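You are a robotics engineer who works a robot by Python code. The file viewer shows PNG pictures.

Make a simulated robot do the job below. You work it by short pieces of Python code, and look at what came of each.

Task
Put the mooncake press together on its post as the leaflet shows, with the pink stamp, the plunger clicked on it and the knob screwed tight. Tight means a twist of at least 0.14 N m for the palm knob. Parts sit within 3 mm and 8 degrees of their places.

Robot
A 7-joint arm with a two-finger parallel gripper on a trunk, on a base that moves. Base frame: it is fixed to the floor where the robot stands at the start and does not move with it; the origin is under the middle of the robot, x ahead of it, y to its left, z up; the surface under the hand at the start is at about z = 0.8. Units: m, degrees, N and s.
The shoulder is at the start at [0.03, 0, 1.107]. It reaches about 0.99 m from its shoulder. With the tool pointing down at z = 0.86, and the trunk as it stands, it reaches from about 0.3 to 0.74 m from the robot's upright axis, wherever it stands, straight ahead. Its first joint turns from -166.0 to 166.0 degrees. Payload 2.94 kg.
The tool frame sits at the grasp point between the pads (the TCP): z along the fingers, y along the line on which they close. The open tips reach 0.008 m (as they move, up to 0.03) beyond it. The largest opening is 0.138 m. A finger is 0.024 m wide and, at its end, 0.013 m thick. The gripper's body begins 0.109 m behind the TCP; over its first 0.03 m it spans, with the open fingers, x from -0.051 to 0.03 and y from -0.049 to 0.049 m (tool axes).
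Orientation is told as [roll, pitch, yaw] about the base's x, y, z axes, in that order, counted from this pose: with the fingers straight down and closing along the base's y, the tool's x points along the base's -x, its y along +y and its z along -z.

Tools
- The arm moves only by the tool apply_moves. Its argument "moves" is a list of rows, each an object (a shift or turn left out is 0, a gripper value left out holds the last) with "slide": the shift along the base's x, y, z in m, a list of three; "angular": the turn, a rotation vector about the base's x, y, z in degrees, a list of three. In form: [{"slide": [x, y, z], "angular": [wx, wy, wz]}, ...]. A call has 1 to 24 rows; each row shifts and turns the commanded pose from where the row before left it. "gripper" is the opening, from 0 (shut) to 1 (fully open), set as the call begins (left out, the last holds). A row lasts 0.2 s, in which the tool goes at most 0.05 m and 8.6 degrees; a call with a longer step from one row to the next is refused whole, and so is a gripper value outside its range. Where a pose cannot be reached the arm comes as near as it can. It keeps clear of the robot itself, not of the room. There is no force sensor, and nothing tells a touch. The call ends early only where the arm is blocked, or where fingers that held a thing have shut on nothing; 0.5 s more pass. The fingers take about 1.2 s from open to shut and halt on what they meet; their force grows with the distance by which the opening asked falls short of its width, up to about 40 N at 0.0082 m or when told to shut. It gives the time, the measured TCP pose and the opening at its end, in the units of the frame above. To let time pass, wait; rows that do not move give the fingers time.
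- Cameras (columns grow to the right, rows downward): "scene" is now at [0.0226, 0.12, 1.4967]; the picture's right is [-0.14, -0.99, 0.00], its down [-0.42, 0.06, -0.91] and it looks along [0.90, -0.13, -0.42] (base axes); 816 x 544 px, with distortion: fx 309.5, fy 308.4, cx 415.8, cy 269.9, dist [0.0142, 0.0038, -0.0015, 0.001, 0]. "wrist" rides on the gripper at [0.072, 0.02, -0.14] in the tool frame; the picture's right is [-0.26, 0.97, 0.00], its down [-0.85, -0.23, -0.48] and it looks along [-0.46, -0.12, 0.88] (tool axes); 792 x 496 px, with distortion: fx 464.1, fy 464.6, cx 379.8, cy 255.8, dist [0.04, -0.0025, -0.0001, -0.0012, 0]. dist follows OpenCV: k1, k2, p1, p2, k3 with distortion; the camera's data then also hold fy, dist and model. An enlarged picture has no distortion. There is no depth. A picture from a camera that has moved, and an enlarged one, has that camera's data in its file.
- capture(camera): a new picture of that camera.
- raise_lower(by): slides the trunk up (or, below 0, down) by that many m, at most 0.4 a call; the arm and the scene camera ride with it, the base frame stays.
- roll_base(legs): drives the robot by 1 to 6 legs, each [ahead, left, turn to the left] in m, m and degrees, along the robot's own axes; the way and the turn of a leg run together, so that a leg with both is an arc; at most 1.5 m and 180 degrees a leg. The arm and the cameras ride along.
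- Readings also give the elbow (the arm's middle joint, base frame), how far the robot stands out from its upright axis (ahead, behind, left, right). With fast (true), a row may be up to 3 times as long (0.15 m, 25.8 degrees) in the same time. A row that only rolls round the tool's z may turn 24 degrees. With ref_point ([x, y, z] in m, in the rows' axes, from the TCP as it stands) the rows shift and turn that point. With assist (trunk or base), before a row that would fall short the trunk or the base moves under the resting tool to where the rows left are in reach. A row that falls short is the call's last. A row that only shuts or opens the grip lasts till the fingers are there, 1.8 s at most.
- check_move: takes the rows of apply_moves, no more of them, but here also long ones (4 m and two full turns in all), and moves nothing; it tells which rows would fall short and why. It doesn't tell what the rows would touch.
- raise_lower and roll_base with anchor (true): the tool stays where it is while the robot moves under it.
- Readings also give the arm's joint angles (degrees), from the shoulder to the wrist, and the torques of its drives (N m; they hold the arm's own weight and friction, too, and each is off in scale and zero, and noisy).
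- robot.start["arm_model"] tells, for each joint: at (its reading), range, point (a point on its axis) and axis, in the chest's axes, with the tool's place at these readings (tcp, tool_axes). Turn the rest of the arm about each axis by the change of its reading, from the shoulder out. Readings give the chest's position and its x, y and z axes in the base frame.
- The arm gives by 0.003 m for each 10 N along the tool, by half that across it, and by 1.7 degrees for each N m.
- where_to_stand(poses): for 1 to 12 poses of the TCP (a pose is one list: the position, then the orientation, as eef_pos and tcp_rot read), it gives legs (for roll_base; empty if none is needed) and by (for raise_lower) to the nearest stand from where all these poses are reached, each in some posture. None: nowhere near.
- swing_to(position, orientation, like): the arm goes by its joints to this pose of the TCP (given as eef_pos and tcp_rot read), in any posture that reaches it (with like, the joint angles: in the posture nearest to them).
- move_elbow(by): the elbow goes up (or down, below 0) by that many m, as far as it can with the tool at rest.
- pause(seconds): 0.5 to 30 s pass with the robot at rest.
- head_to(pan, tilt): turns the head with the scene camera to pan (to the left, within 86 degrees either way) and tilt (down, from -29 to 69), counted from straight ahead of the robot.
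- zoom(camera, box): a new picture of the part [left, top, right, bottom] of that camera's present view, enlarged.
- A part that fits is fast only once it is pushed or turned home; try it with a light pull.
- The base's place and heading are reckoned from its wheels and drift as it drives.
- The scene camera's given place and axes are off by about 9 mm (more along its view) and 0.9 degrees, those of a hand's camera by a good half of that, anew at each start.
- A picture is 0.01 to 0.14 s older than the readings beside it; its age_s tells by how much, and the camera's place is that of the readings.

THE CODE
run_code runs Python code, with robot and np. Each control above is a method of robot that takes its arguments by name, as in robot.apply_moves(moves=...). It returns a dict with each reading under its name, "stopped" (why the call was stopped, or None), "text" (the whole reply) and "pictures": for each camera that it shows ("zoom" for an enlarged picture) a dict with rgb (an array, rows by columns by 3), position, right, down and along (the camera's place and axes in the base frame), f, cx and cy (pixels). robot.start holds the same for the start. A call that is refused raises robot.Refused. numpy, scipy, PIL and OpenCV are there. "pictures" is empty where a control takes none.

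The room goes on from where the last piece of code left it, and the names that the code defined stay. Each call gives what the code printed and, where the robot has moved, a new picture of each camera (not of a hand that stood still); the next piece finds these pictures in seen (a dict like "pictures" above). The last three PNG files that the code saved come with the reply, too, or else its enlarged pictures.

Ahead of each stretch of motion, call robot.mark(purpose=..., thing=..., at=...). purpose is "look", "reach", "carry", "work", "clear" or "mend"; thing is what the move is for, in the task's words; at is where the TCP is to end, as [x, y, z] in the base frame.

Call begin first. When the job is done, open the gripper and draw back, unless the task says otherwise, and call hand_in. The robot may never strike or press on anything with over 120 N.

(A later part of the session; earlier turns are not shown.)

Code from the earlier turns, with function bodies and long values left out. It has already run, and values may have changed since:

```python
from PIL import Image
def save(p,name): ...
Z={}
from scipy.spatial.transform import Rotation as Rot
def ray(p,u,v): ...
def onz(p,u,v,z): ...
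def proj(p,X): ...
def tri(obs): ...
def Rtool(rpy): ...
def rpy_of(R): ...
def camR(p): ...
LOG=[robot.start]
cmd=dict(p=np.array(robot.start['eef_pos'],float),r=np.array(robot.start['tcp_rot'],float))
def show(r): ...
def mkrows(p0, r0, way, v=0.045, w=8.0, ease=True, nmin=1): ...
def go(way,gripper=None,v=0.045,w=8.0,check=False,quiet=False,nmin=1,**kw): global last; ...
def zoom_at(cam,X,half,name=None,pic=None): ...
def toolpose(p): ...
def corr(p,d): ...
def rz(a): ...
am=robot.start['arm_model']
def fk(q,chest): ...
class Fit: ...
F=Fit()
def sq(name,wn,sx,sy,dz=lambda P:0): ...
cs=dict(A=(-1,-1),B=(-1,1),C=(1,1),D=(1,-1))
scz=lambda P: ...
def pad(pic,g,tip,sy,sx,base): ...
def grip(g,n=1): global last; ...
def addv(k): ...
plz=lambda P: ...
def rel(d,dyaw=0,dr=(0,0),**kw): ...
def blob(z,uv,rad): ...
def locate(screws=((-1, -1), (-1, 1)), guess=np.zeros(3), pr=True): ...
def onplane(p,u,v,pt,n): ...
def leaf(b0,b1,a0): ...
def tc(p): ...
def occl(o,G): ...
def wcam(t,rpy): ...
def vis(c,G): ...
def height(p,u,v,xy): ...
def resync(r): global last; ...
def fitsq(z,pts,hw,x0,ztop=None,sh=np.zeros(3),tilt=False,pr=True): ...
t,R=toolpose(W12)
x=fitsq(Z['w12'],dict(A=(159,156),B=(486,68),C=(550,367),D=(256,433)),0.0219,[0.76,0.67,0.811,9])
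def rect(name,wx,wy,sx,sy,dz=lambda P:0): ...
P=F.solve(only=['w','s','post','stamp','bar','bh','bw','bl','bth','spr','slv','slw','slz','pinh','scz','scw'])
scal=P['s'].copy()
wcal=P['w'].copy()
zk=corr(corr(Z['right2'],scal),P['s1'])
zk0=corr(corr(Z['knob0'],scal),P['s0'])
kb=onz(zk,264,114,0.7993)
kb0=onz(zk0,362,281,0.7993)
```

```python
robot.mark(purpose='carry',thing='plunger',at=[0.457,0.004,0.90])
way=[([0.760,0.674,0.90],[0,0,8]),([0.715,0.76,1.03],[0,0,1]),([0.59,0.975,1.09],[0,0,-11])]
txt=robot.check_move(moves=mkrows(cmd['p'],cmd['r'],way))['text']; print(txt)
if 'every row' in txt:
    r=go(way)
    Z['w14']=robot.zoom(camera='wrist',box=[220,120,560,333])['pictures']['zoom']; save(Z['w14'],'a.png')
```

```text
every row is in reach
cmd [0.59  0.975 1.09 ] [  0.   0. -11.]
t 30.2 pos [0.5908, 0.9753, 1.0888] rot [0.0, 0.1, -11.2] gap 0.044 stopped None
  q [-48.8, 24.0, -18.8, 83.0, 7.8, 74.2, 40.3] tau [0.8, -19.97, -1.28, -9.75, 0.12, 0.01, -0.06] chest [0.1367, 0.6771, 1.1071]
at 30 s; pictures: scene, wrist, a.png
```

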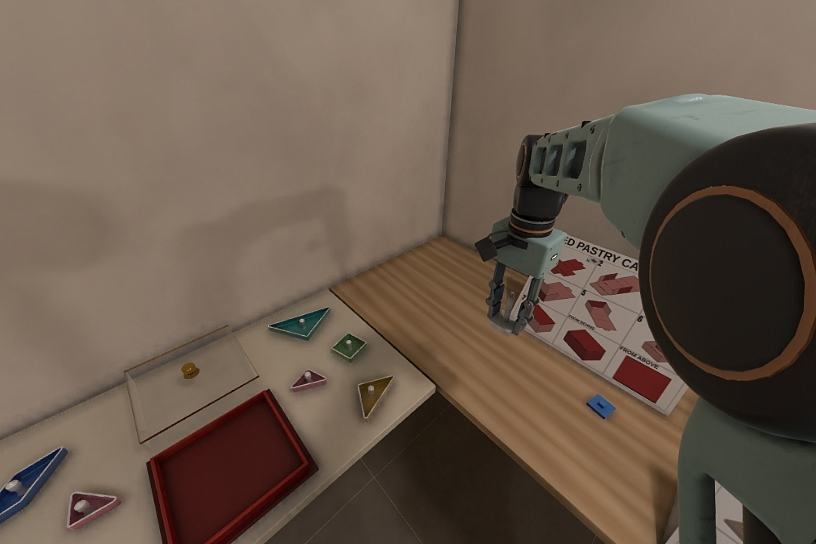

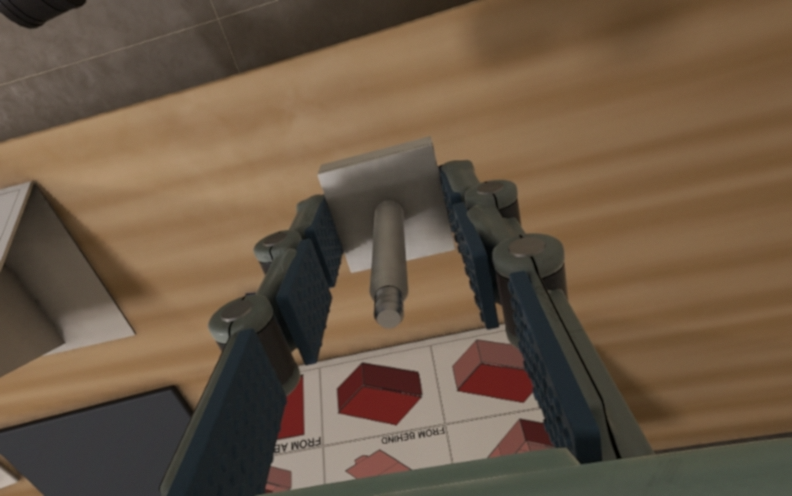

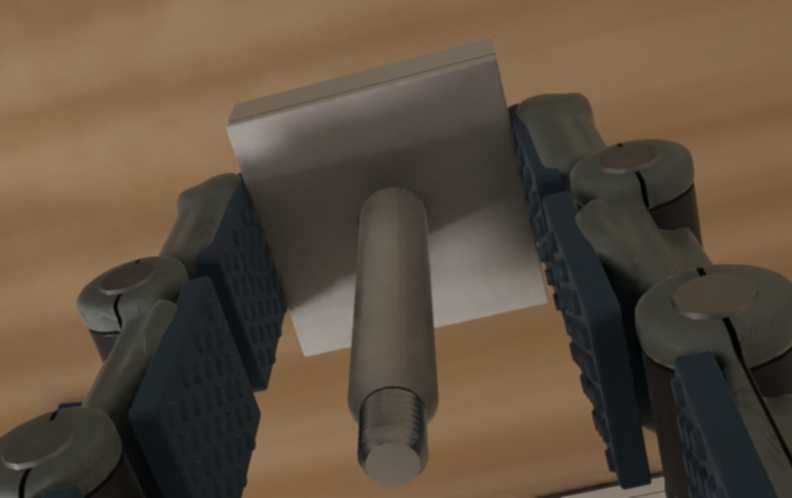

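```python
Z['s14']=zoom_at('scene',[0.59,0.975,1.08],60,None,corr(seen['scene'],scal))
r=robot.roll_base(legs=[[-0.129,-0.976,0]]); resync(r)
save(Z['s14'],'a.png')
```

```text
t 39.1 pos [0.4594, -0.0036, 1.0891] rot [0.0, 0.0, -11.4] gap 0.044 stopped None
  q [-48.8, 24.0, -18.8, 83.1, 7.9, 74.2, 40.2] tau [0.41, -18.9, -1.81, -10.38, -0.01, -0.02, -0.03] chest [0.0028, -0.2975, 1.1073]
base [0.0044, -0.2988, -0.8]
at 39 s; pictures: scene, wrist, a.png
```

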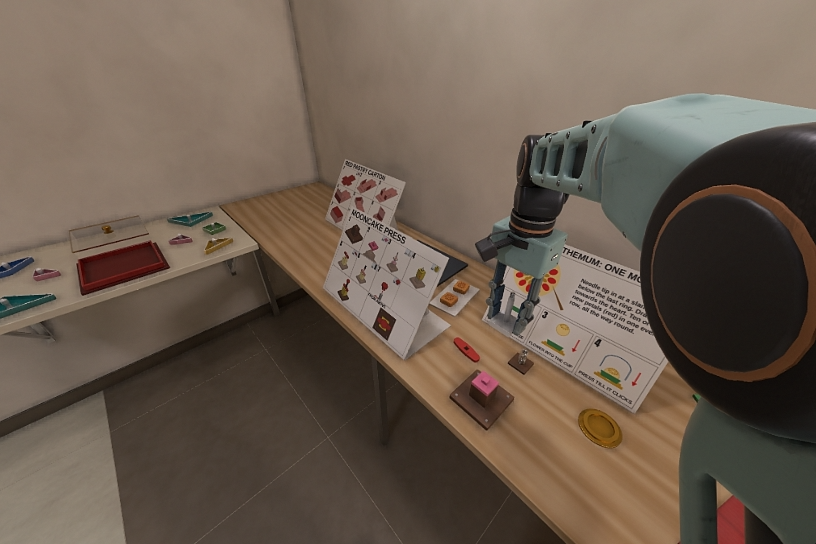

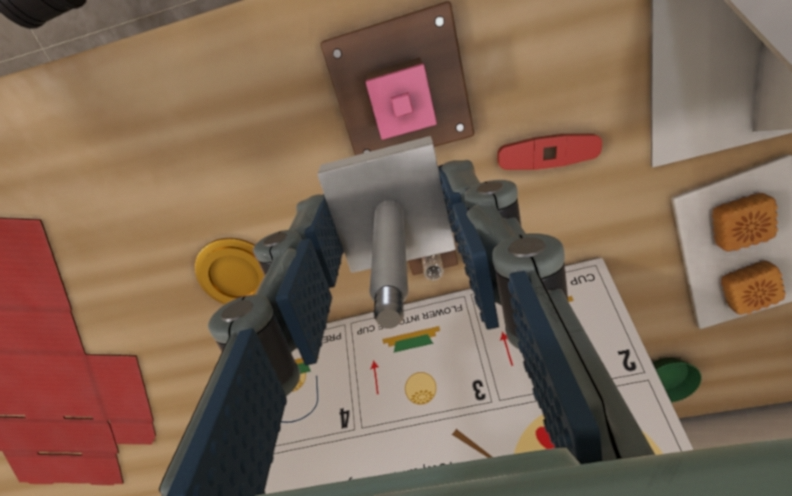

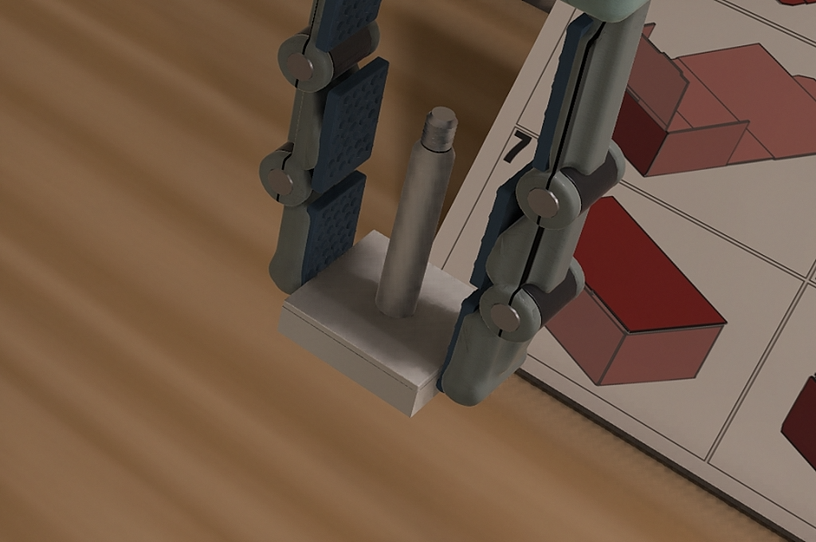

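```python
W15=robot.capture(camera='wrist')['pictures']['wrist']
Z['w15']=robot.zoom(camera='wrist',box=[280,0,520,150])['pictures']['zoom']
Z['w15b']=robot.zoom(camera='wrist',box=[335,58,467,141])['pictures']['zoom']; save(Z['w15b'],'a.png')
Z['w15c']=robot.zoom(camera='wrist',box=[220,120,560,333])['pictures']['zoom']; save(Z['w15c'],'b.png')
pts={}
for k,uv in dict(A=(337,53),B=(439,21),C=(459,127)).items():
    c,a=blob(Z['w15'],proj(Z['w15'],onz(W15,*uv,0.81))[0],22); pts[k]=c; print(k,c,a)
x=fitsq(Z['w15'],pts,P['scw'],[0.457,0.004,0.8136,-11]); x=fitsq(Z['w15'],pts,P['scw'],[0.457,0.004,0.8136,-11],ztop=P['scz'])
```

```text
A [188.8655 176.9327] 446
B [525.2942  73.0885] 520
C [593.9814 418.3793] 377
fit [  0.4581   0.0091   0.8134 -10.6028  -0.       0.       0.02  ] res [ 0.  0. -0. -0. -0.  0.]
fit [  0.4581   0.0091   0.8136 -10.6022  -0.       0.       0.02  ] res [-0.1  0.   0.1 -0.1  0.1  0.1]
at 39 s; pictures: a.png, b.png
```

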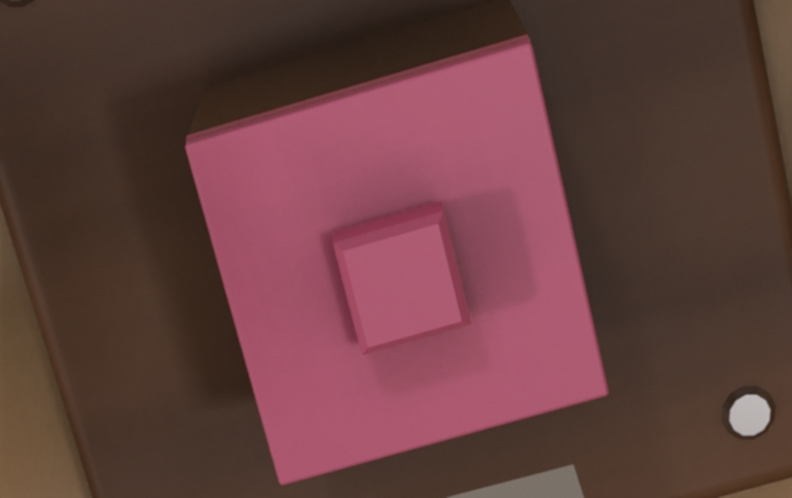

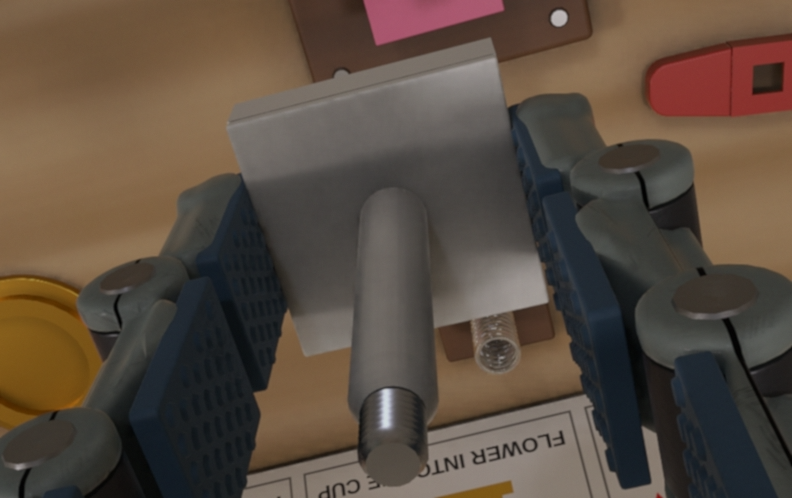

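```python
Pold={k:np.copy(v) for k,v in P.items()}
dyaw=x[3]-Pold['post'][3]
def tonew(X): return np.r_[x15[:2],0]+rz(dyaw)@(np.array(X[:3])-np.r_[Pold['post'][:2],0])
x15=x.copy()
P['post']=np.array([x[0],x[1],Pold['post'][2],x[3]])
BAR=tonew(Pold['bar']); SPR=tonew(Pold['spr']); SLV=tonew(Pold['slv']); KNB=tonew([0.5165,-0.7735,0.824]); print(BAR,SPR,SLV,KNB,dyaw)
st=fitsq(Z['w15b'],dict(A=(186,146),B=(530,41),C=(608,394),D=(281,485)),0.0219,[0.457,0.004,0.865,-11],ztop=0.8655)
pg=fitsq(Z['w15b'],dict(A=(342,251),B=(439,223),C=(463,318),D=(367,346)),None,[0.457,0.004,0.865,-11],ztop=0.8735)
print(height(corr(Z['w15b'],wcal),403,285,st))
t,R=toolpose(W15)
pp=dict(A=(227,127),B=(496,55),C=(548,302),D=(306,356))
h=fitsq(Z['w15c'],pp,0.0219,[0.459,0,1.067,-11]); inhand=R.T@(h[:3]-t); dy_in=h[3]-rpy_of(R)[2]; print('in hand',inhand,dy_in,rpy_of(R))
print('rod top',height(corr(Z['w15c'],wcal),393,464,h),'plate bottom',height(corr(Z['w15c'],wcal),491,38,h[:3]+rz(h[3])@np.array([-.0219,.0219,0])))
yawT=st[3]-dy_in; T=st[:3]-Rtool([0,0,yawT])@inhand
r=go([([T[0],T[1],0.96],[0,0,yawT]),([T[0],T[1],0.9135],[0,0,yawT])],v=0.04)
t,R,sh,W16=locate(); print('plunger top - stamp top',t+R@inhand-st[:3])
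Sc=corr(robot.capture(camera='scene')['pictures']['scene'],scal)
zoom_at('scene',P['post'][:3]+[0,0,0.03],50,'a.png',Sc);
```

```text
[0.5676 0.1088 0.8085] [ 0.6136 -0.03    0.8499] [ 0.2929 -0.6031  0.8596] [ 0.5213 -0.7677  0.824 ] 0.26375378683441575
fit [  0.4582   0.0088   0.8655 -10.4778  -0.      -0.       0.02  ] res [ 0.  -0.5 -0.5  1.7 -0.1 -0.8  0.6 -0.5]
fit [  0.4584   0.0087   0.8735 -10.2727  -0.       0.       0.0061] res [ 0.7 -0.9 -1.1 -1.  -0.9  1.4  1.3  0.6]
(array([0.4582, 0.0088, 0.8744]), np.float64(2.7400717866760768e-05))
fit [  0.4584  -0.0022   1.0657 -11.2581  -0.      -0.       0.02  ] res [-0.5 -0.6 -0.1  1.4  1.  -1.  -0.4  0.1]
in hand [ 0.0002 -0.0001  0.023 ] 0.13611899248485848 [  0.0909   0.0489 -11.3942]
rod top (array([ 0.4583, -0.0024,  1.135 ]), np.float64(0.00016743185247239511)) plate bottom (array([0.4412, 0.0237, 1.0544]), np.float64(0.00015041968073347902))
cmd [0.4584 0.0088 0.9135] [  0.       0.     -10.6139]
t 40.6 pos [0.4578, 0.0072, 0.9124] rot [0.1, 0.1, -11.0] gap 0.044 stopped None
  q [-47.1, 35.6, -15.0, 95.4, 11.3, 50.4, 38.0] tau [0.92, -21.72, -1.88, -8.5, 0.07, 0.05, -0.07] chest [0.0028, -0.2977, 1.1073]
shift [-0.0014  0.0008 -0.0005] areas [np.int32(4015), np.int32(4854)] res [0.0001, 0.0001] tool [0.4572 0.0086 0.9119] [  0.1977   0.0117 -11.0293]
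plunger top - stamp top [-0.0013 -0.0002  0.0235]
at 41 s; pictures: scene, wrist, a.png
```

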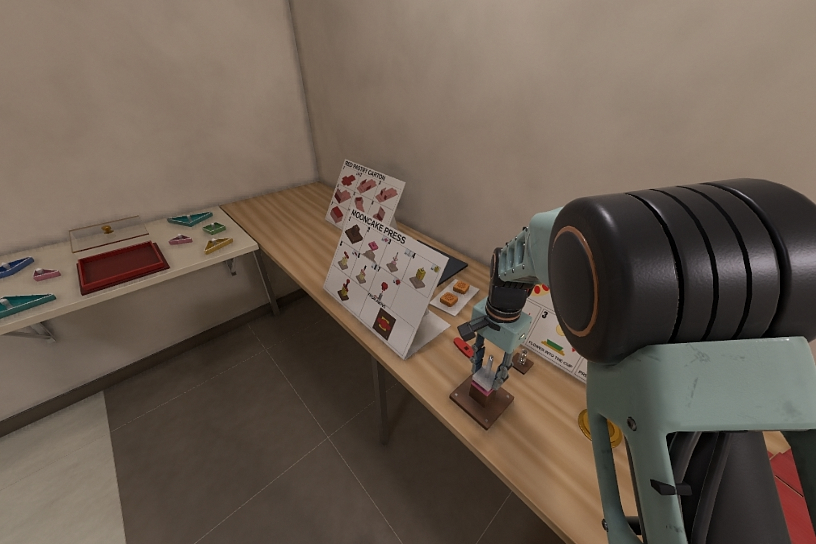

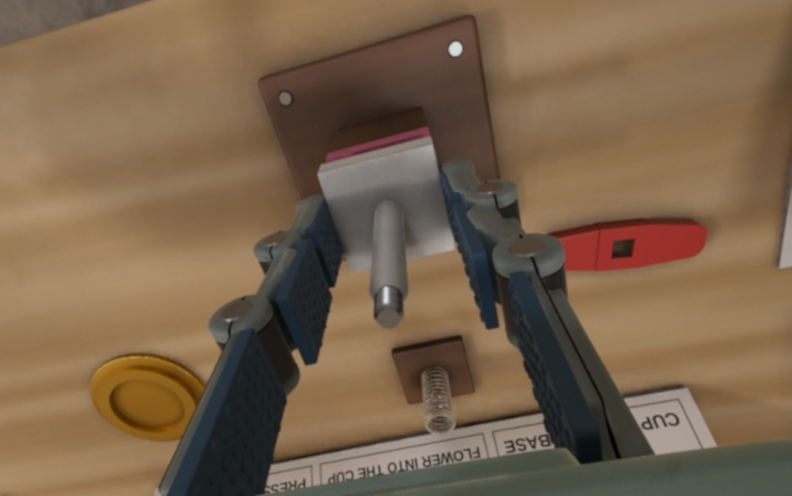

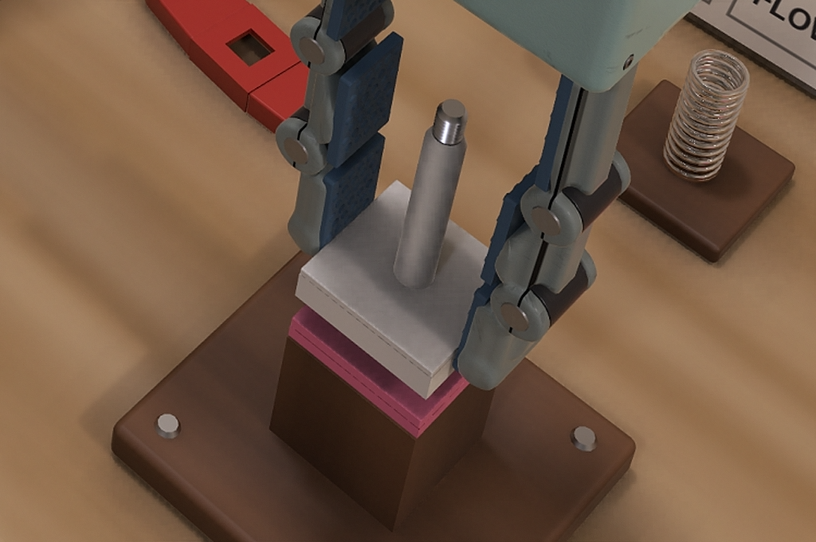

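```python
def sview(X,half=50,name='a.png'):
    Sc=corr(robot.capture(camera='scene')['pictures']['scene'],scal); return zoom_at('scene',X,half,name,Sc)
r=rel([0.0012,0.0002,-0.0022],0.4,v=0.004)
t,R,sh,Wp=locate(); e=t+R@inhand-st[:3]; print('plunger top - stamp top',e)
if np.linalg.norm(e[:2])<0.0008:
    r=rel([-e[0]*0.5,-e[1]*0.5,-(e[2]-0.0113)-0.0005],v=0.004)
    t,R,sh,Wp=locate(); e=t+R@inhand-st[:3]; print('plunger top - stamp top',e)
sview(P['post'][:3]+[0,0,0.03]);
```

```text
cmd [0.4596 0.009  0.9113] [  0.       0.     -10.2139]
t 41.2 pos [0.4605, 0.0066, 0.9101] rot [0.1, 0.0, -10.6] gap 0.044 stopped None
  q [-46.8, 36.0, -14.8, 95.0, 11.4, 50.3, 37.4] tau [0.51, -21.3, -1.96, -8.86, 0.02, 0.0, 0.0] chest [0.0029, -0.2977, 1.1073]
shift [-0.001   0.0012 -0.0006] areas [np.int32(4129), np.int32(4976)] res [0.0, 0.0] tool [0.4592 0.0088 0.9097] [  0.1587   0.0924 -10.4356]
plunger top - stamp top [0.0007 0.     0.0213]
cmd [0.4593 0.009  0.9008] [  0.       0.     -10.2139]
t 42.4 pos [0.4592, 0.0094, 0.9] rot [0.2, -0.1, -10.6] gap 0.044 stopped None
  q [-46.9, 36.8, -14.5, 95.3, 11.5, 49.2, 37.4] tau [0.24, -19.34, -1.76, -7.67, 0.08, 0.21, -0.02] chest [0.0028, -0.2977, 1.1073]
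shift [-0.0003  0.0005 -0.0002] areas [np.int32(4431), np.int32(5322)] res [0.0, 0.0] tool [0.4588 0.01   0.9013] [  0.1677  -0.0614 -10.46  ]
plunger top - stamp top [0.0004 0.0012 0.0128]
at 42 s; pictures: scene, wrist, a.png
```

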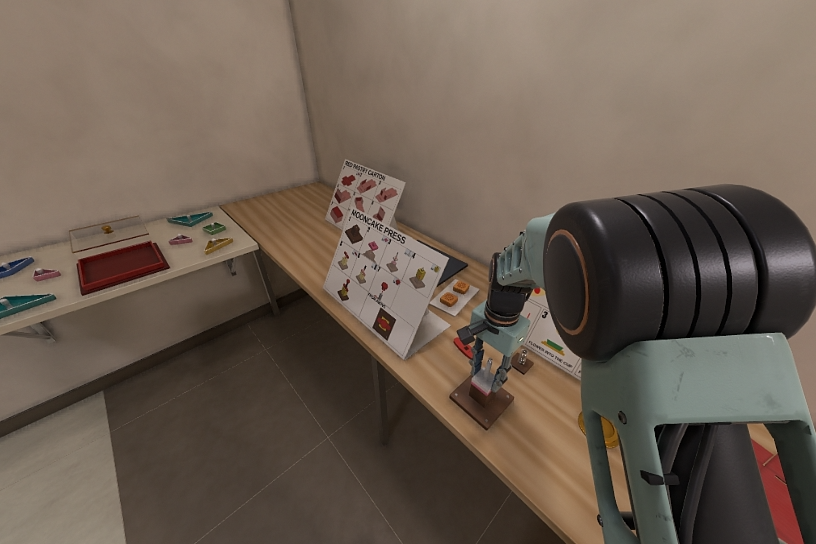

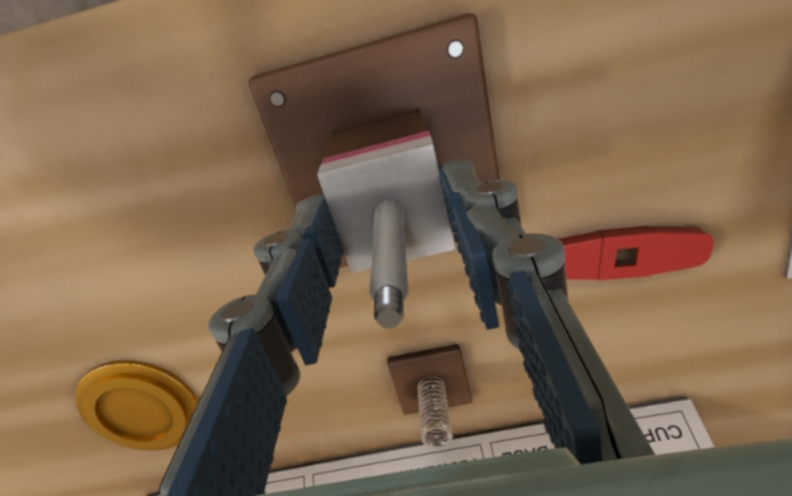

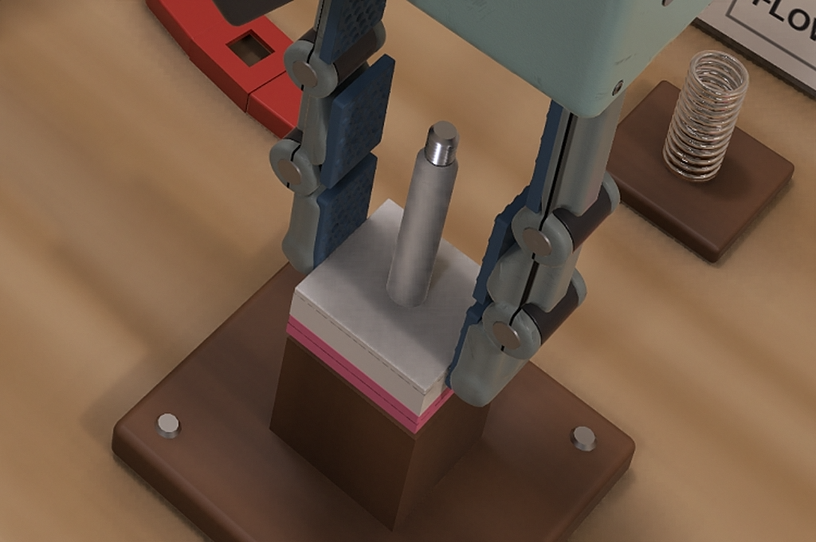

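```python
robot.mark(purpose='work',thing='plunger',at=[0.459,0.009,0.8998])
def jac(q):
    T=np.eye(4); J=[]; ax=[];pt=[]
    for i in range(7):
        ax.append(T[:3,:3]@am['axis'][i]); pt.append(T[:3,:3]@am['point'][i]+T[:3,3])
        Ri=Rot.from_rotvec(np.array(am['axis'][i])*np.radians(q[i]-am['at'][i])).as_matrix(); Ti=np.eye(4); Ti[:3,:3]=Ri; p_=np.array(am['point'][i]); Ti[:3,3]=p_-Ri@p_; T=T@Ti
    tcp=T[:3,:3]@am['tcp']+T[:3,3]
    return np.array([np.cross(a,tcp-p_) for a,p_ in zip(ax,pt)])
def force(r,ref):
    return -np.linalg.lstsq(jac(r['joint angles']),np.array(r['joint torques'])-np.array(ref['joint torques']),rcond=None)[0]
free=LOG[-2]; print(force(LOG[-1],free))
sA=sview(P['post'][:3]+[0,0,0.01],30,None)
r=rel([0,-0.0004,-0.006],v=0.003)
t,R,sh,Wp=locate(); e=t+R@inhand-st[:3]; print('plunger top - stamp top',e,'force',force(r,free))
sB=sview(P['post'][:3]+[0,0,0.01],30,None)
Image.fromarray(np.hstack([sA['rgb'][:,150:650],sB['rgb'][:,150:650]])).save('a.png')
save(robot.zoom(camera='wrist',box=[220,120,560,333])['pictures']['zoom'],'b.png')
```

```text
[0.5538 0.1001 3.5358]
cmd [0.4593 0.0086 0.8948] [  0.       0.     -10.2139]
t 43.1 pos [0.4591, 0.0093, 0.9] rot [0.2, -0.1, -10.6] gap 0.044 stopped None
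  q [-46.8, 37.0, -14.5, 95.2, 11.5, 49.2, 37.4] tau [1.08, -12.02, -0.95, -4.09, 0.14, -0.42, 0.0] chest [0.0018, -0.2986, 1.1075]
shift [-0.0003  0.0006 -0.0003] areas [np.int32(4431), np.int32(5324)] res [0.0, 0.0] tool [0.4587 0.0099 0.9012] [  0.1924  -0.0856 -10.4534]
plunger top - stamp top [0.0003 0.0012 0.0127] force [-1.249  -0.2907 18.5244]
at 43 s; pictures: scene, wrist, a.png, b.png
```

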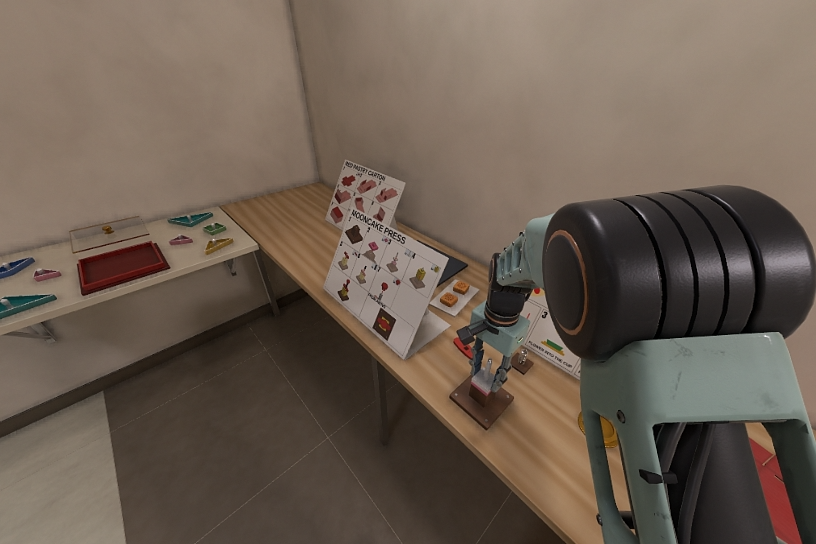

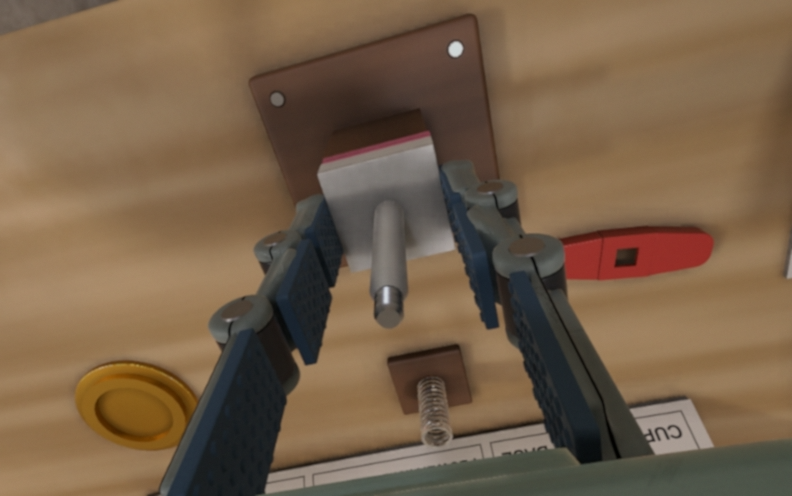

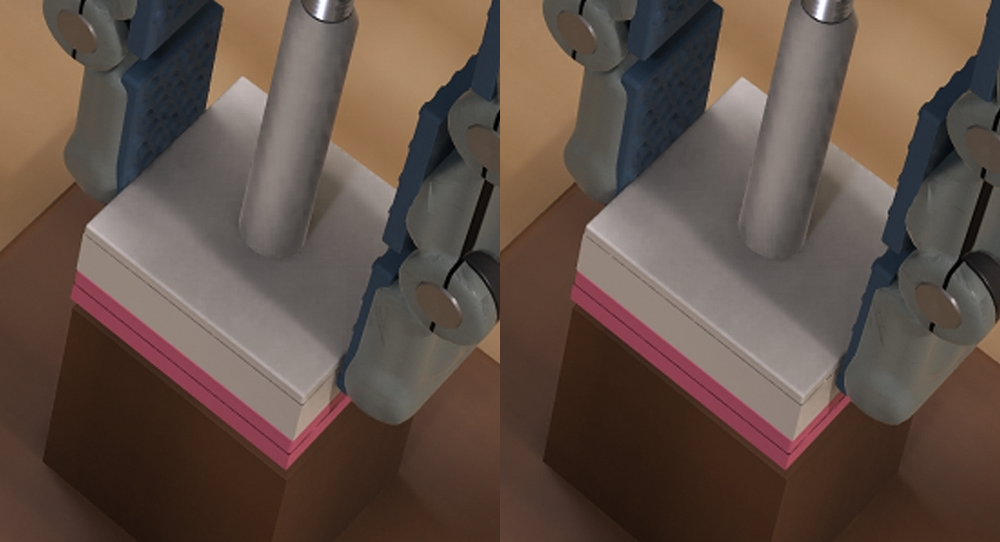

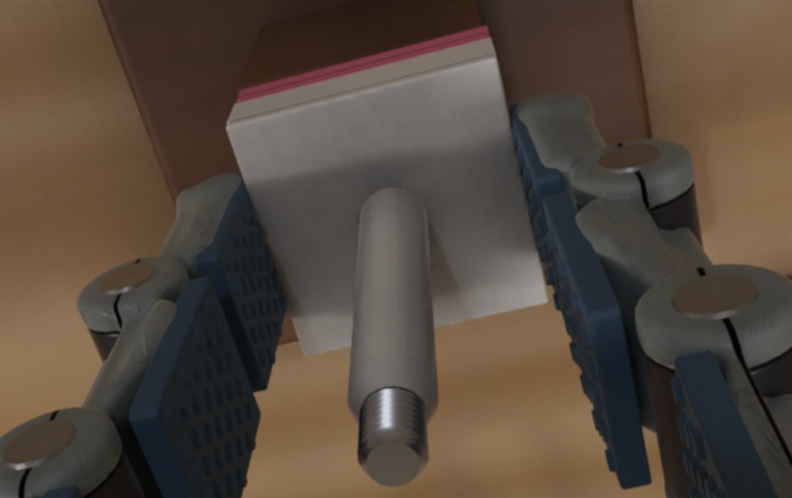

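```python
r=rel([0,0,0.0102],v=0.005)
t,R,sh,Wp=locate(); e=t+R@inhand-st[:3]; print('plunger top - stamp top',e,'force',force(r,free))
sC=sview(P['post'][:3]+[0,0,0.01],30,None)
Image.fromarray(np.hstack([sB['rgb'][:,150:650],sC['rgb'][:,150:650]])).save('a.png')
save(robot.zoom(camera='wrist',box=[220,120,560,333])['pictures']['zoom'],'b.png')
```

```text
cmd [0.4593 0.0086 0.905 ] [  0.       0.     -10.2139]
t 44.0 pos [0.4588, 0.0072, 0.904] rot [0.1, 0.0, -10.6] gap 0.044 stopped None
  q [-46.8, 36.5, -14.5, 95.2, 11.4, 49.7, 37.5] tau [0.65, -21.74, -2.16, -9.07, 0.0, 0.03, -0.03] chest [0.002, -0.2971, 1.1078]
shift [-0.0013  0.0012  0.0005] areas [np.int32(4286), np.int32(5155)] res [0.0001, 0.0001] tool [0.4585 0.0098 0.9041] [  0.1655   0.0932 -10.4786]
plunger top - stamp top [0.     0.001  0.0156] force [-0.0683  0.2698 -0.9203]
at 44 s; pictures: scene, wrist, a.png, b.png
```

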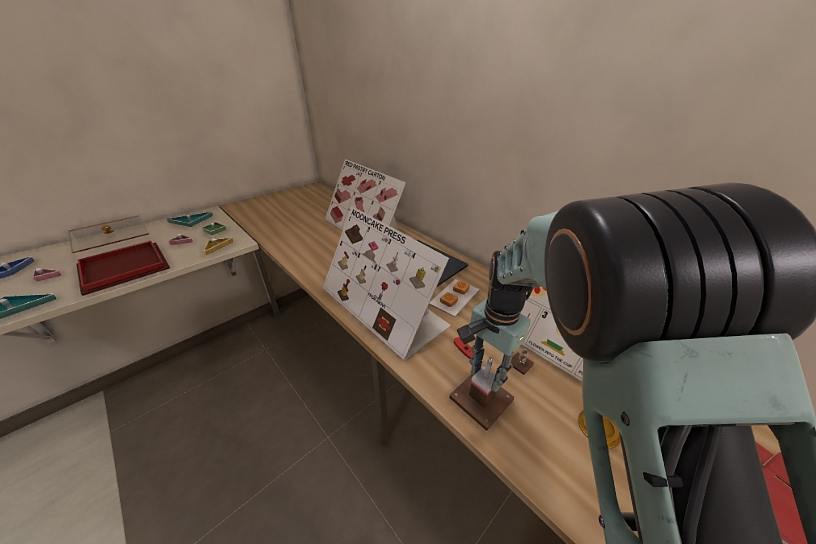

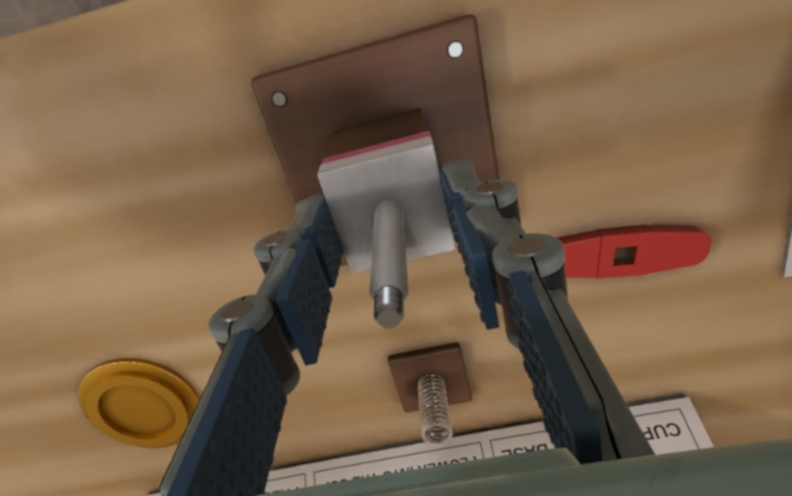

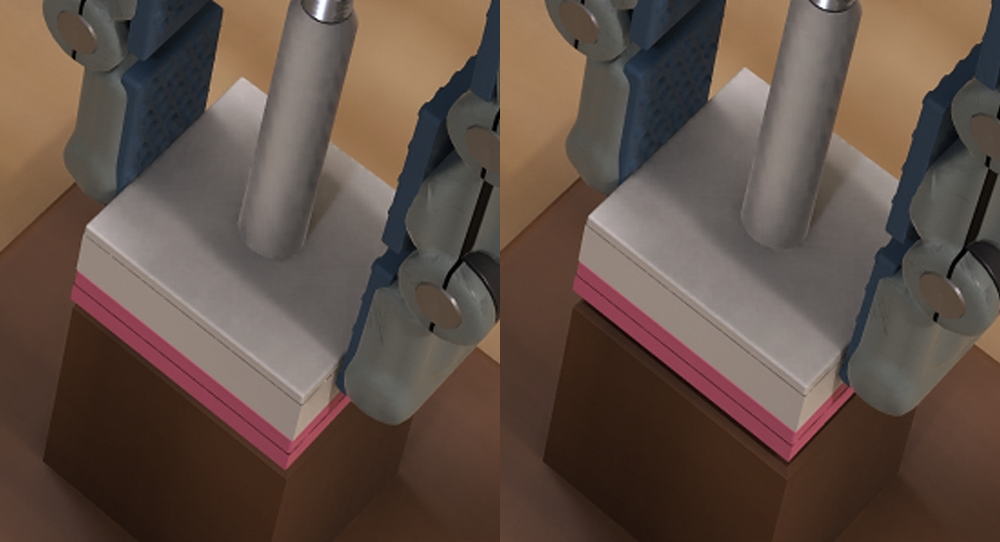

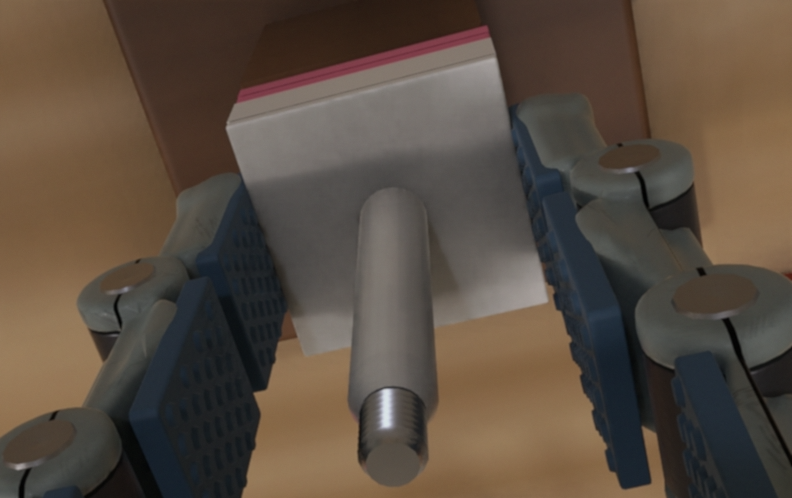

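```python
r=rel([-0.0001,-0.0007,-0.0036],-0.1,v=0.003)
t,R,sh,Wp=locate(); e=t+R@inhand-P['post'][:3]; print('plunger top - post top',e,'force',force(r,free))
assert e[2]<0.0208
robot.mark(purpose='clear',thing='plunger',at=[0.458,0.008,1.01])
r=grip(0.58)
t,R,sh17,W17=locate()
Z['w17']=robot.zoom(camera='wrist',box=[220,120,560,333])['pictures']['zoom']; save(Z['w17'],'a.png')
robot.mark(purpose='reach',thing='yellow sleeve',at=[0.293,-0.603,0.866])
way=[([0.459,0.008,0.965],[0,0,-10.3]),([0.456,0.0,1.01],[0,0,-10.4]),([0.44,-0.10,1.03],[0,0,-11]),([0.39,-0.40,1.0],[0,0,-12]),([0.30,-0.59,0.96],[0,0,-12.2]),([0.293,-0.603,0.93],[0,0,-12.2])]
rows=mkrows(cmd['p'],cmd['r'],way); print(np.round(cmd['p']+np.cumsum([x['slide'] for x in rows],0),3)); print(robot.check_move(moves=rows)['text'])
```

```text
cmd [0.4592 0.0079 0.9014] [  0.       0.     -10.3139]
t 44.9 pos [0.4603, 0.0068, 0.902] rot [0.1, -0.1, -10.6] gap 0.044 stopped None
  q [-46.7, 36.8, -14.5, 95.3, 11.4, 49.3, 37.4] tau [0.49, -20.78, -1.95, -7.99, 0.01, -0.02, -0.04] chest [0.0019, -0.2971, 1.108]
shift [0.0006 0.0009 0.0002] areas [np.int32(4439), np.int32(5343)] res [0.0, 0.0] tool [0.4593 0.0092 0.9012] [  0.0938   0.0391 -10.4441]
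plunger top - post top [0.001  0.     0.0202] force [0.7044 0.5775 0.8489]
t 45.7 pos [0.4603, 0.0068, 0.9021] rot [0.1, 0.0, -10.6] gap 0.08 stopped None
  q [-46.7, 36.8, -14.5, 95.3, 11.4, 49.3, 37.4] tau [0.84, -21.59, -1.96, -8.7, 0.03, -0.02, -0.07] chest [0.002, -0.2971, 1.1079]
shift [0.0006 0.0009 0.0002] areas [np.int32(4439), np.int32(5335)] res [0.0, 0.0] tool [0.4593 0.0091 0.9012] [  0.089    0.0434 -10.4388]
[[ 0.459  0.008  0.926]
 [ 0.459  0.008  0.966]
 [ 0.456  0.001  1.007]
 [ 0.452 -0.023  1.021]
 [ 0.445 -0.069  1.028]
 [ 0.438 -0.112  1.03 ]
 [ 0.432 -0.151  1.029]
 [ 0.427 -0.191  1.026]
 [ 0.421 -0.231  1.022]
 [ 0.415 -0.271  1.018]
 [ 0.409 -0.311  1.013]
 [ 0.402 -0.35   1.007]
 [ 0.393 -0.388  1.002]
 [ 0.382 -0.426  0.997]
 [ 0.365 -0.467  0.992]
 [ 0.345 -0.507  0.986]
 [ 0.326 -0.544  0.979]
 [ 0.308 -0.574  0.969]
 [ 0.297 -0.596  0.951]
 [ 0.293 -0.603  0.93 ]]
every row is in reach
at 46 s; pictures: scene, wrist, a.png
```

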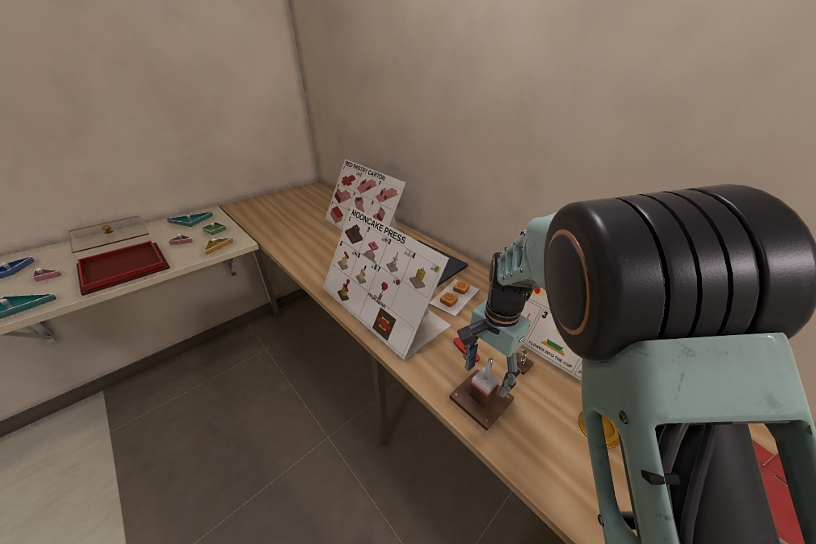

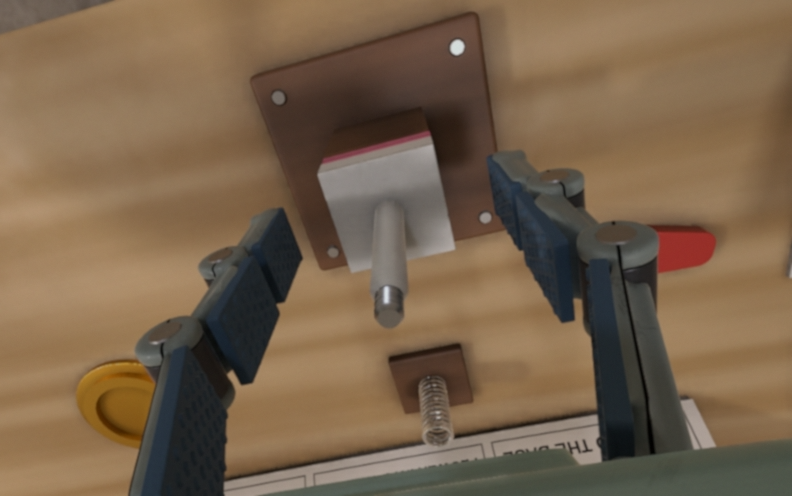

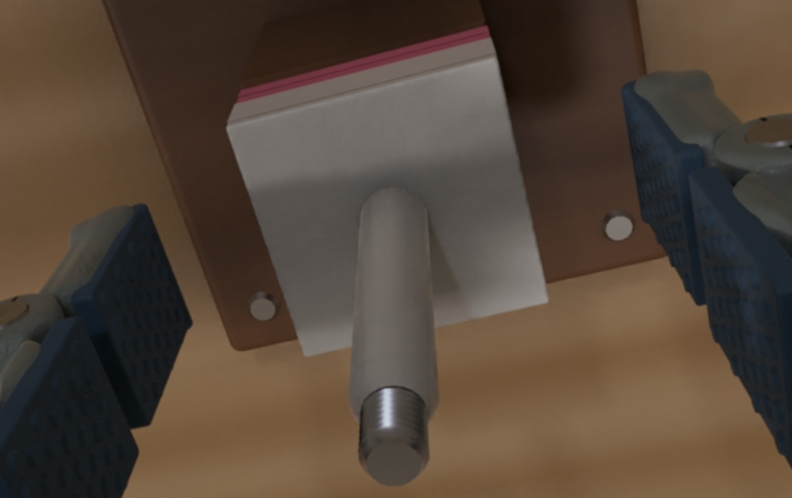

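```python
t4,_,sh4,_=locate(screws=((-1,-1),(-1,1),(1,-1)))
PL=t+R@inhand; print('plunger',PL)
r=go(way)
W18=robot.capture(camera='wrist')['pictures']['wrist']
Z['w18']=zoom_at('wrist',SLV,130,'a.png',corr(W18,wcal))
```

```text
shift [-0.0012 -0.0018  0.0018] areas [np.int32(4438), np.int32(5333), np.int32(9029)] res [0.0035, 0.003, 0.0064] tool [0.4575 0.0064 0.9028] [  0.089    0.0434 -10.4388]
plunger [0.459  0.0091 0.8783]
cmd [ 0.293 -0.603  0.93 ] [  0.    0.  -12.2]
t 50.2 pos [0.2945, -0.6036, 0.9293] rot [0.2, -0.1, -12.4] gap 0.08 stopped None
  q [15.0, 22.3, -39.5, 120.1, 20.6, 44.2, -55.7] tau [0.4, -14.21, -3.13, -7.35, -0.02, -0.09, -0.02] chest [0.002, -0.2971, 1.1077]
at 50 s; pictures: scene, wrist, a.png
```

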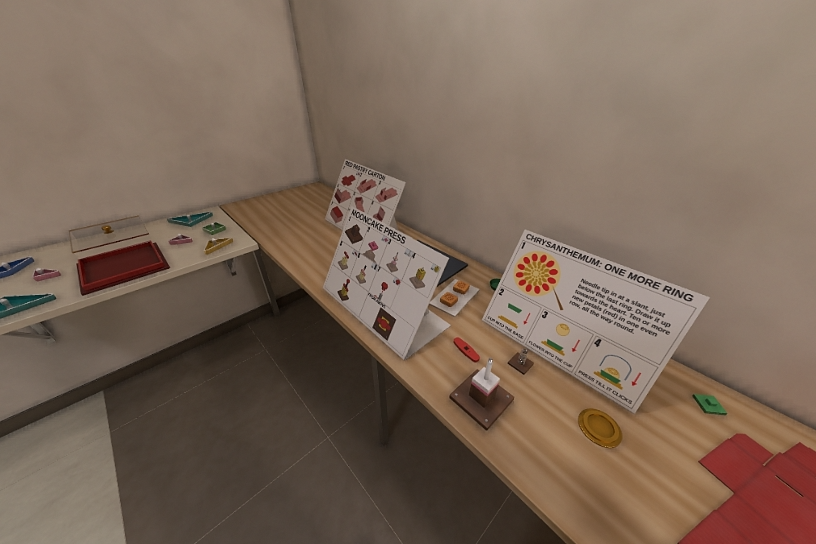

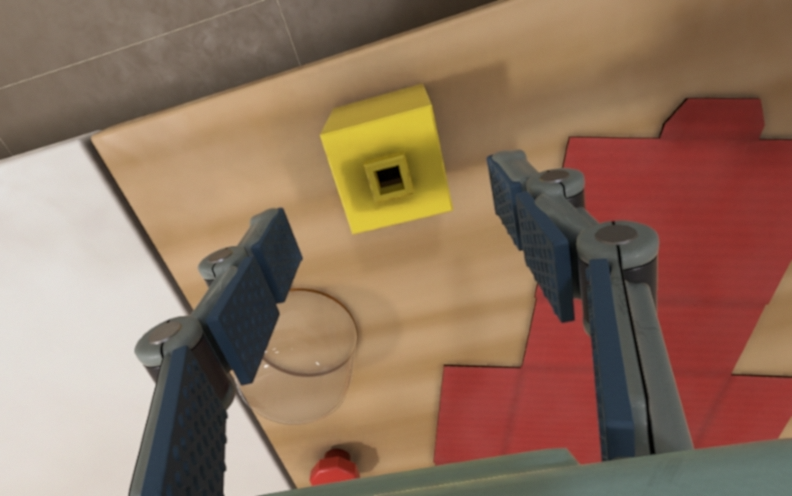

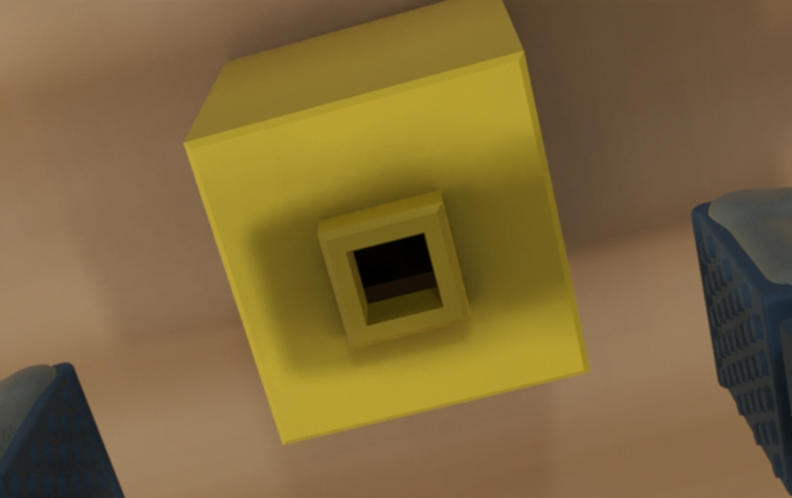

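```python
Z['w18k']=robot.zoom(camera='wrist',box=[270,410,402,493])['pictures']['zoom']
sPL=sview(P['post'][:3]+[0,0,0.03],50,None)
pp=dict(A=(184,143),B=(525,50),C=(590,372),D=(283,445))
x=fitsq(Z['w18'],pp,0.026,[*SLV,-12]); x=fitsq(Z['w18'],pp,None,[*SLV,-12],ztop=0.8596)
zc=corr(Z['w18'],wcal); print('bottom',height(zc,226,60,x[:3]+rz(x[3])@np.array([-x[6],-x[6],0])),'collar',height(zc,395.3,279.5,x))
ho=fitsq(Z['w18'],dict(A=(346,252),B=(425,233),C=(443,306),D=(367,326)),None,[*SLV,-12],ztop=0.868)
t,R=toolpose(W18); print(t,rpy_of(R))
off=cmd['p']-t; SL=x.copy()
r=go(([x[0]+off[0],x[1]+off[1],0.8675],[0,0,x[3]+cmd['r'][2]-rpy_of(R)[2]]),v=0.025)
W19=robot.capture(camera='wrist')['pictures']['wrist']
Z['w19']=robot.zoom(camera='wrist',box=[220,100,560,313])['pictures']['zoom']; save(Z['w19'],'a.png')
```

```text
fit [  0.2946  -0.6041   0.8603 -12.3189  -0.       0.       0.02  ] res [ 0.1 -0.7 -0.8  0.7  0.9  0.1 -0.1 -0.1]
fit [  0.2948  -0.6042   0.8596 -12.3189  -0.       0.       0.0261] res [ 0.1 -0.7 -0.8  0.7  0.9  0.1 -0.1 -0.1]
bottom (array([ 0.2636, -0.6242,  0.7966]), np.float64(0.00017550511329666904)) collar (array([ 0.2948, -0.6042,  0.8681]), np.float64(3.6408684980553994e-06))
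fit [  0.2949  -0.6042   0.868  -12.3896  -0.       0.       0.006 ] res [ 0.3  0.2 -0.6 -0.5  0.3  0.8 -0.  -0.5]
[ 0.2949 -0.6043  0.9297] [  0.1278  -0.1048 -12.3313]
cmd [ 0.2929 -0.6029  0.8675] [  0.       0.     -12.1876]
t 51.5 pos [0.2926, -0.6031, 0.8691] rot [0.1, -0.1, -12.4] gap 0.08 stopped None
  q [19.2, 29.9, -34.9, 122.2, 29.2, 36.1, -62.9] tau [0.96, -15.5, -3.1, -6.23, 0.09, -0.11, -0.08] chest [0.002, -0.297, 1.1076]
at 51 s; pictures: scene, wrist, a.png
```

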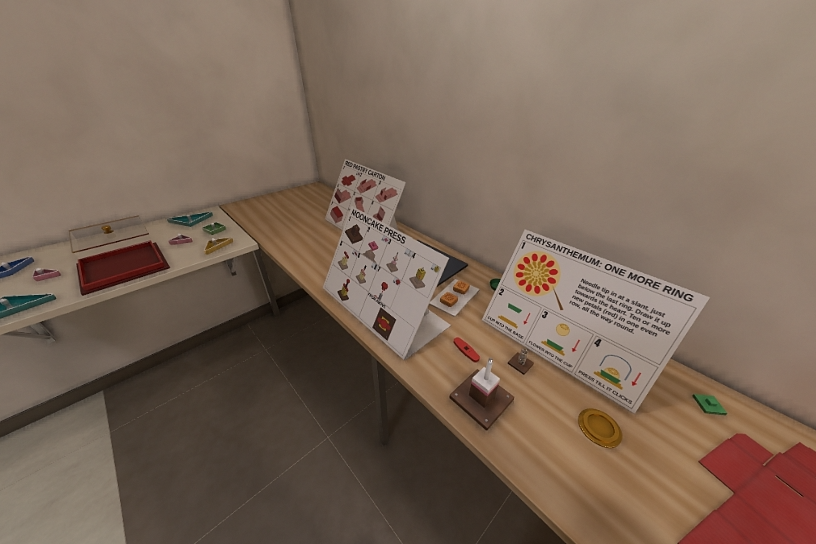

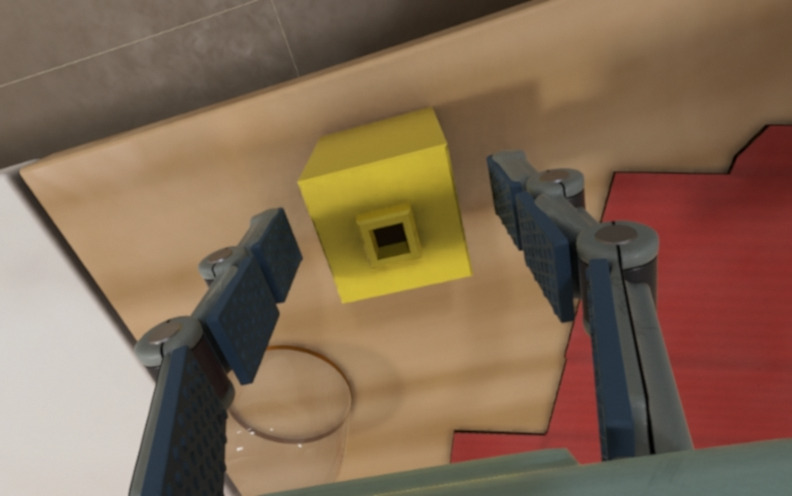

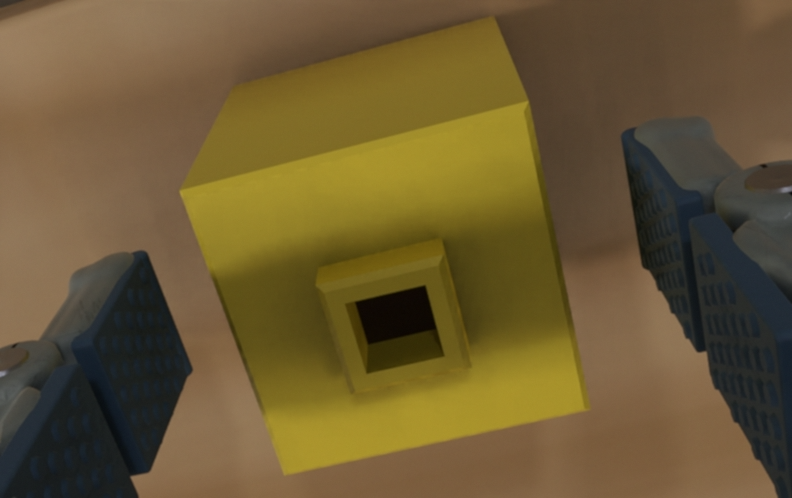

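```python
t,R=toolpose(W19)
x=fitsq(Z['w19'],dict(A=(180,192),B=(529,100),C=(590,409),D=(285,475)),0.026,[*SLV,-12]); print('in hand',R.T@(x[:3]-t))
zc=corr(Z['w19'],wcal); print('bottom',height(zc,236,85,x[:3]+rz(x[3])@np.array([-.026,-.026,0])),height(zc,493,16,x[:3]+rz(x[3])@np.array([-.026,.026,0])))
r=grip(0.32)
assert 0.047<r['finger_gap']<0.055
robot.mark(purpose='carry',thing='yellow sleeve',at=[0.458,0.009,0.892])
way=[([0.296,-0.598,0.93],[0,0,-12.2]),([0.38,-0.42,1.02],[0,0,-12]),([0.44,-0.12,1.055],[0,0,-11]),([0.4585,0.0085,1.04],[0,0,-10.4])]
r=go(way)
t,R,sh20,W20=locate()
Z['w20']=robot.zoom(camera='wrist',box=[220,100,560,313])['pictures']['zoom']; save(Z['w20'],'a.png')
sview(P['post'][:3]+[0,0,0.09],75,'b.png');
```

```text
fit [  0.2944  -0.6036   0.8597 -12.1041  -0.       0.       0.02  ] res [ 0.2 -1.1 -0.9  0.8  0.8 -0.   0.1  0.4]
in hand [-0.0008 -0.0001  0.0088]
bottom (array([ 0.2637, -0.6235,  0.7965]), np.float64(0.0001724867953543631)) (array([ 0.2744, -0.5727,  0.7978]), np.float64(5.17690175116396e-05))
t 52.6 pos [0.2926, -0.6031, 0.869] rot [0.0, -0.1, -12.3] gap 0.052 stopped None
  q [19.2, 29.9, -34.9, 122.2, 29.2, 36.1, -62.9] tau [0.63, -15.65, -3.39, -6.43, 0.05, -0.08, -0.04] chest [0.002, -0.2971, 1.1076]
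cmd [0.4585 0.0085 1.04  ] [  0.    0.  -10.4]
t 56.9 pos [0.4586, 0.0083, 1.0395] rot [-0.1, 0.0, -10.5] gap 0.052 stopped None
  q [-47.4, 26.9, -15.5, 86.5, 7.4, 67.7, 40.5] tau [1.0, -20.5, -1.16, -10.36, 0.09, -0.1, -0.1] chest [0.002, -0.2972, 1.108]
shift [-0.0005  0.0016  0.0007] areas [np.int32(1890), np.int32(2153)] res [0.0001, 0.0001] tool [0.459  0.0093 1.0394] [ -0.1234   0.0875 -10.4909]
at 57 s; pictures: scene, wrist, a.png, b.png
```

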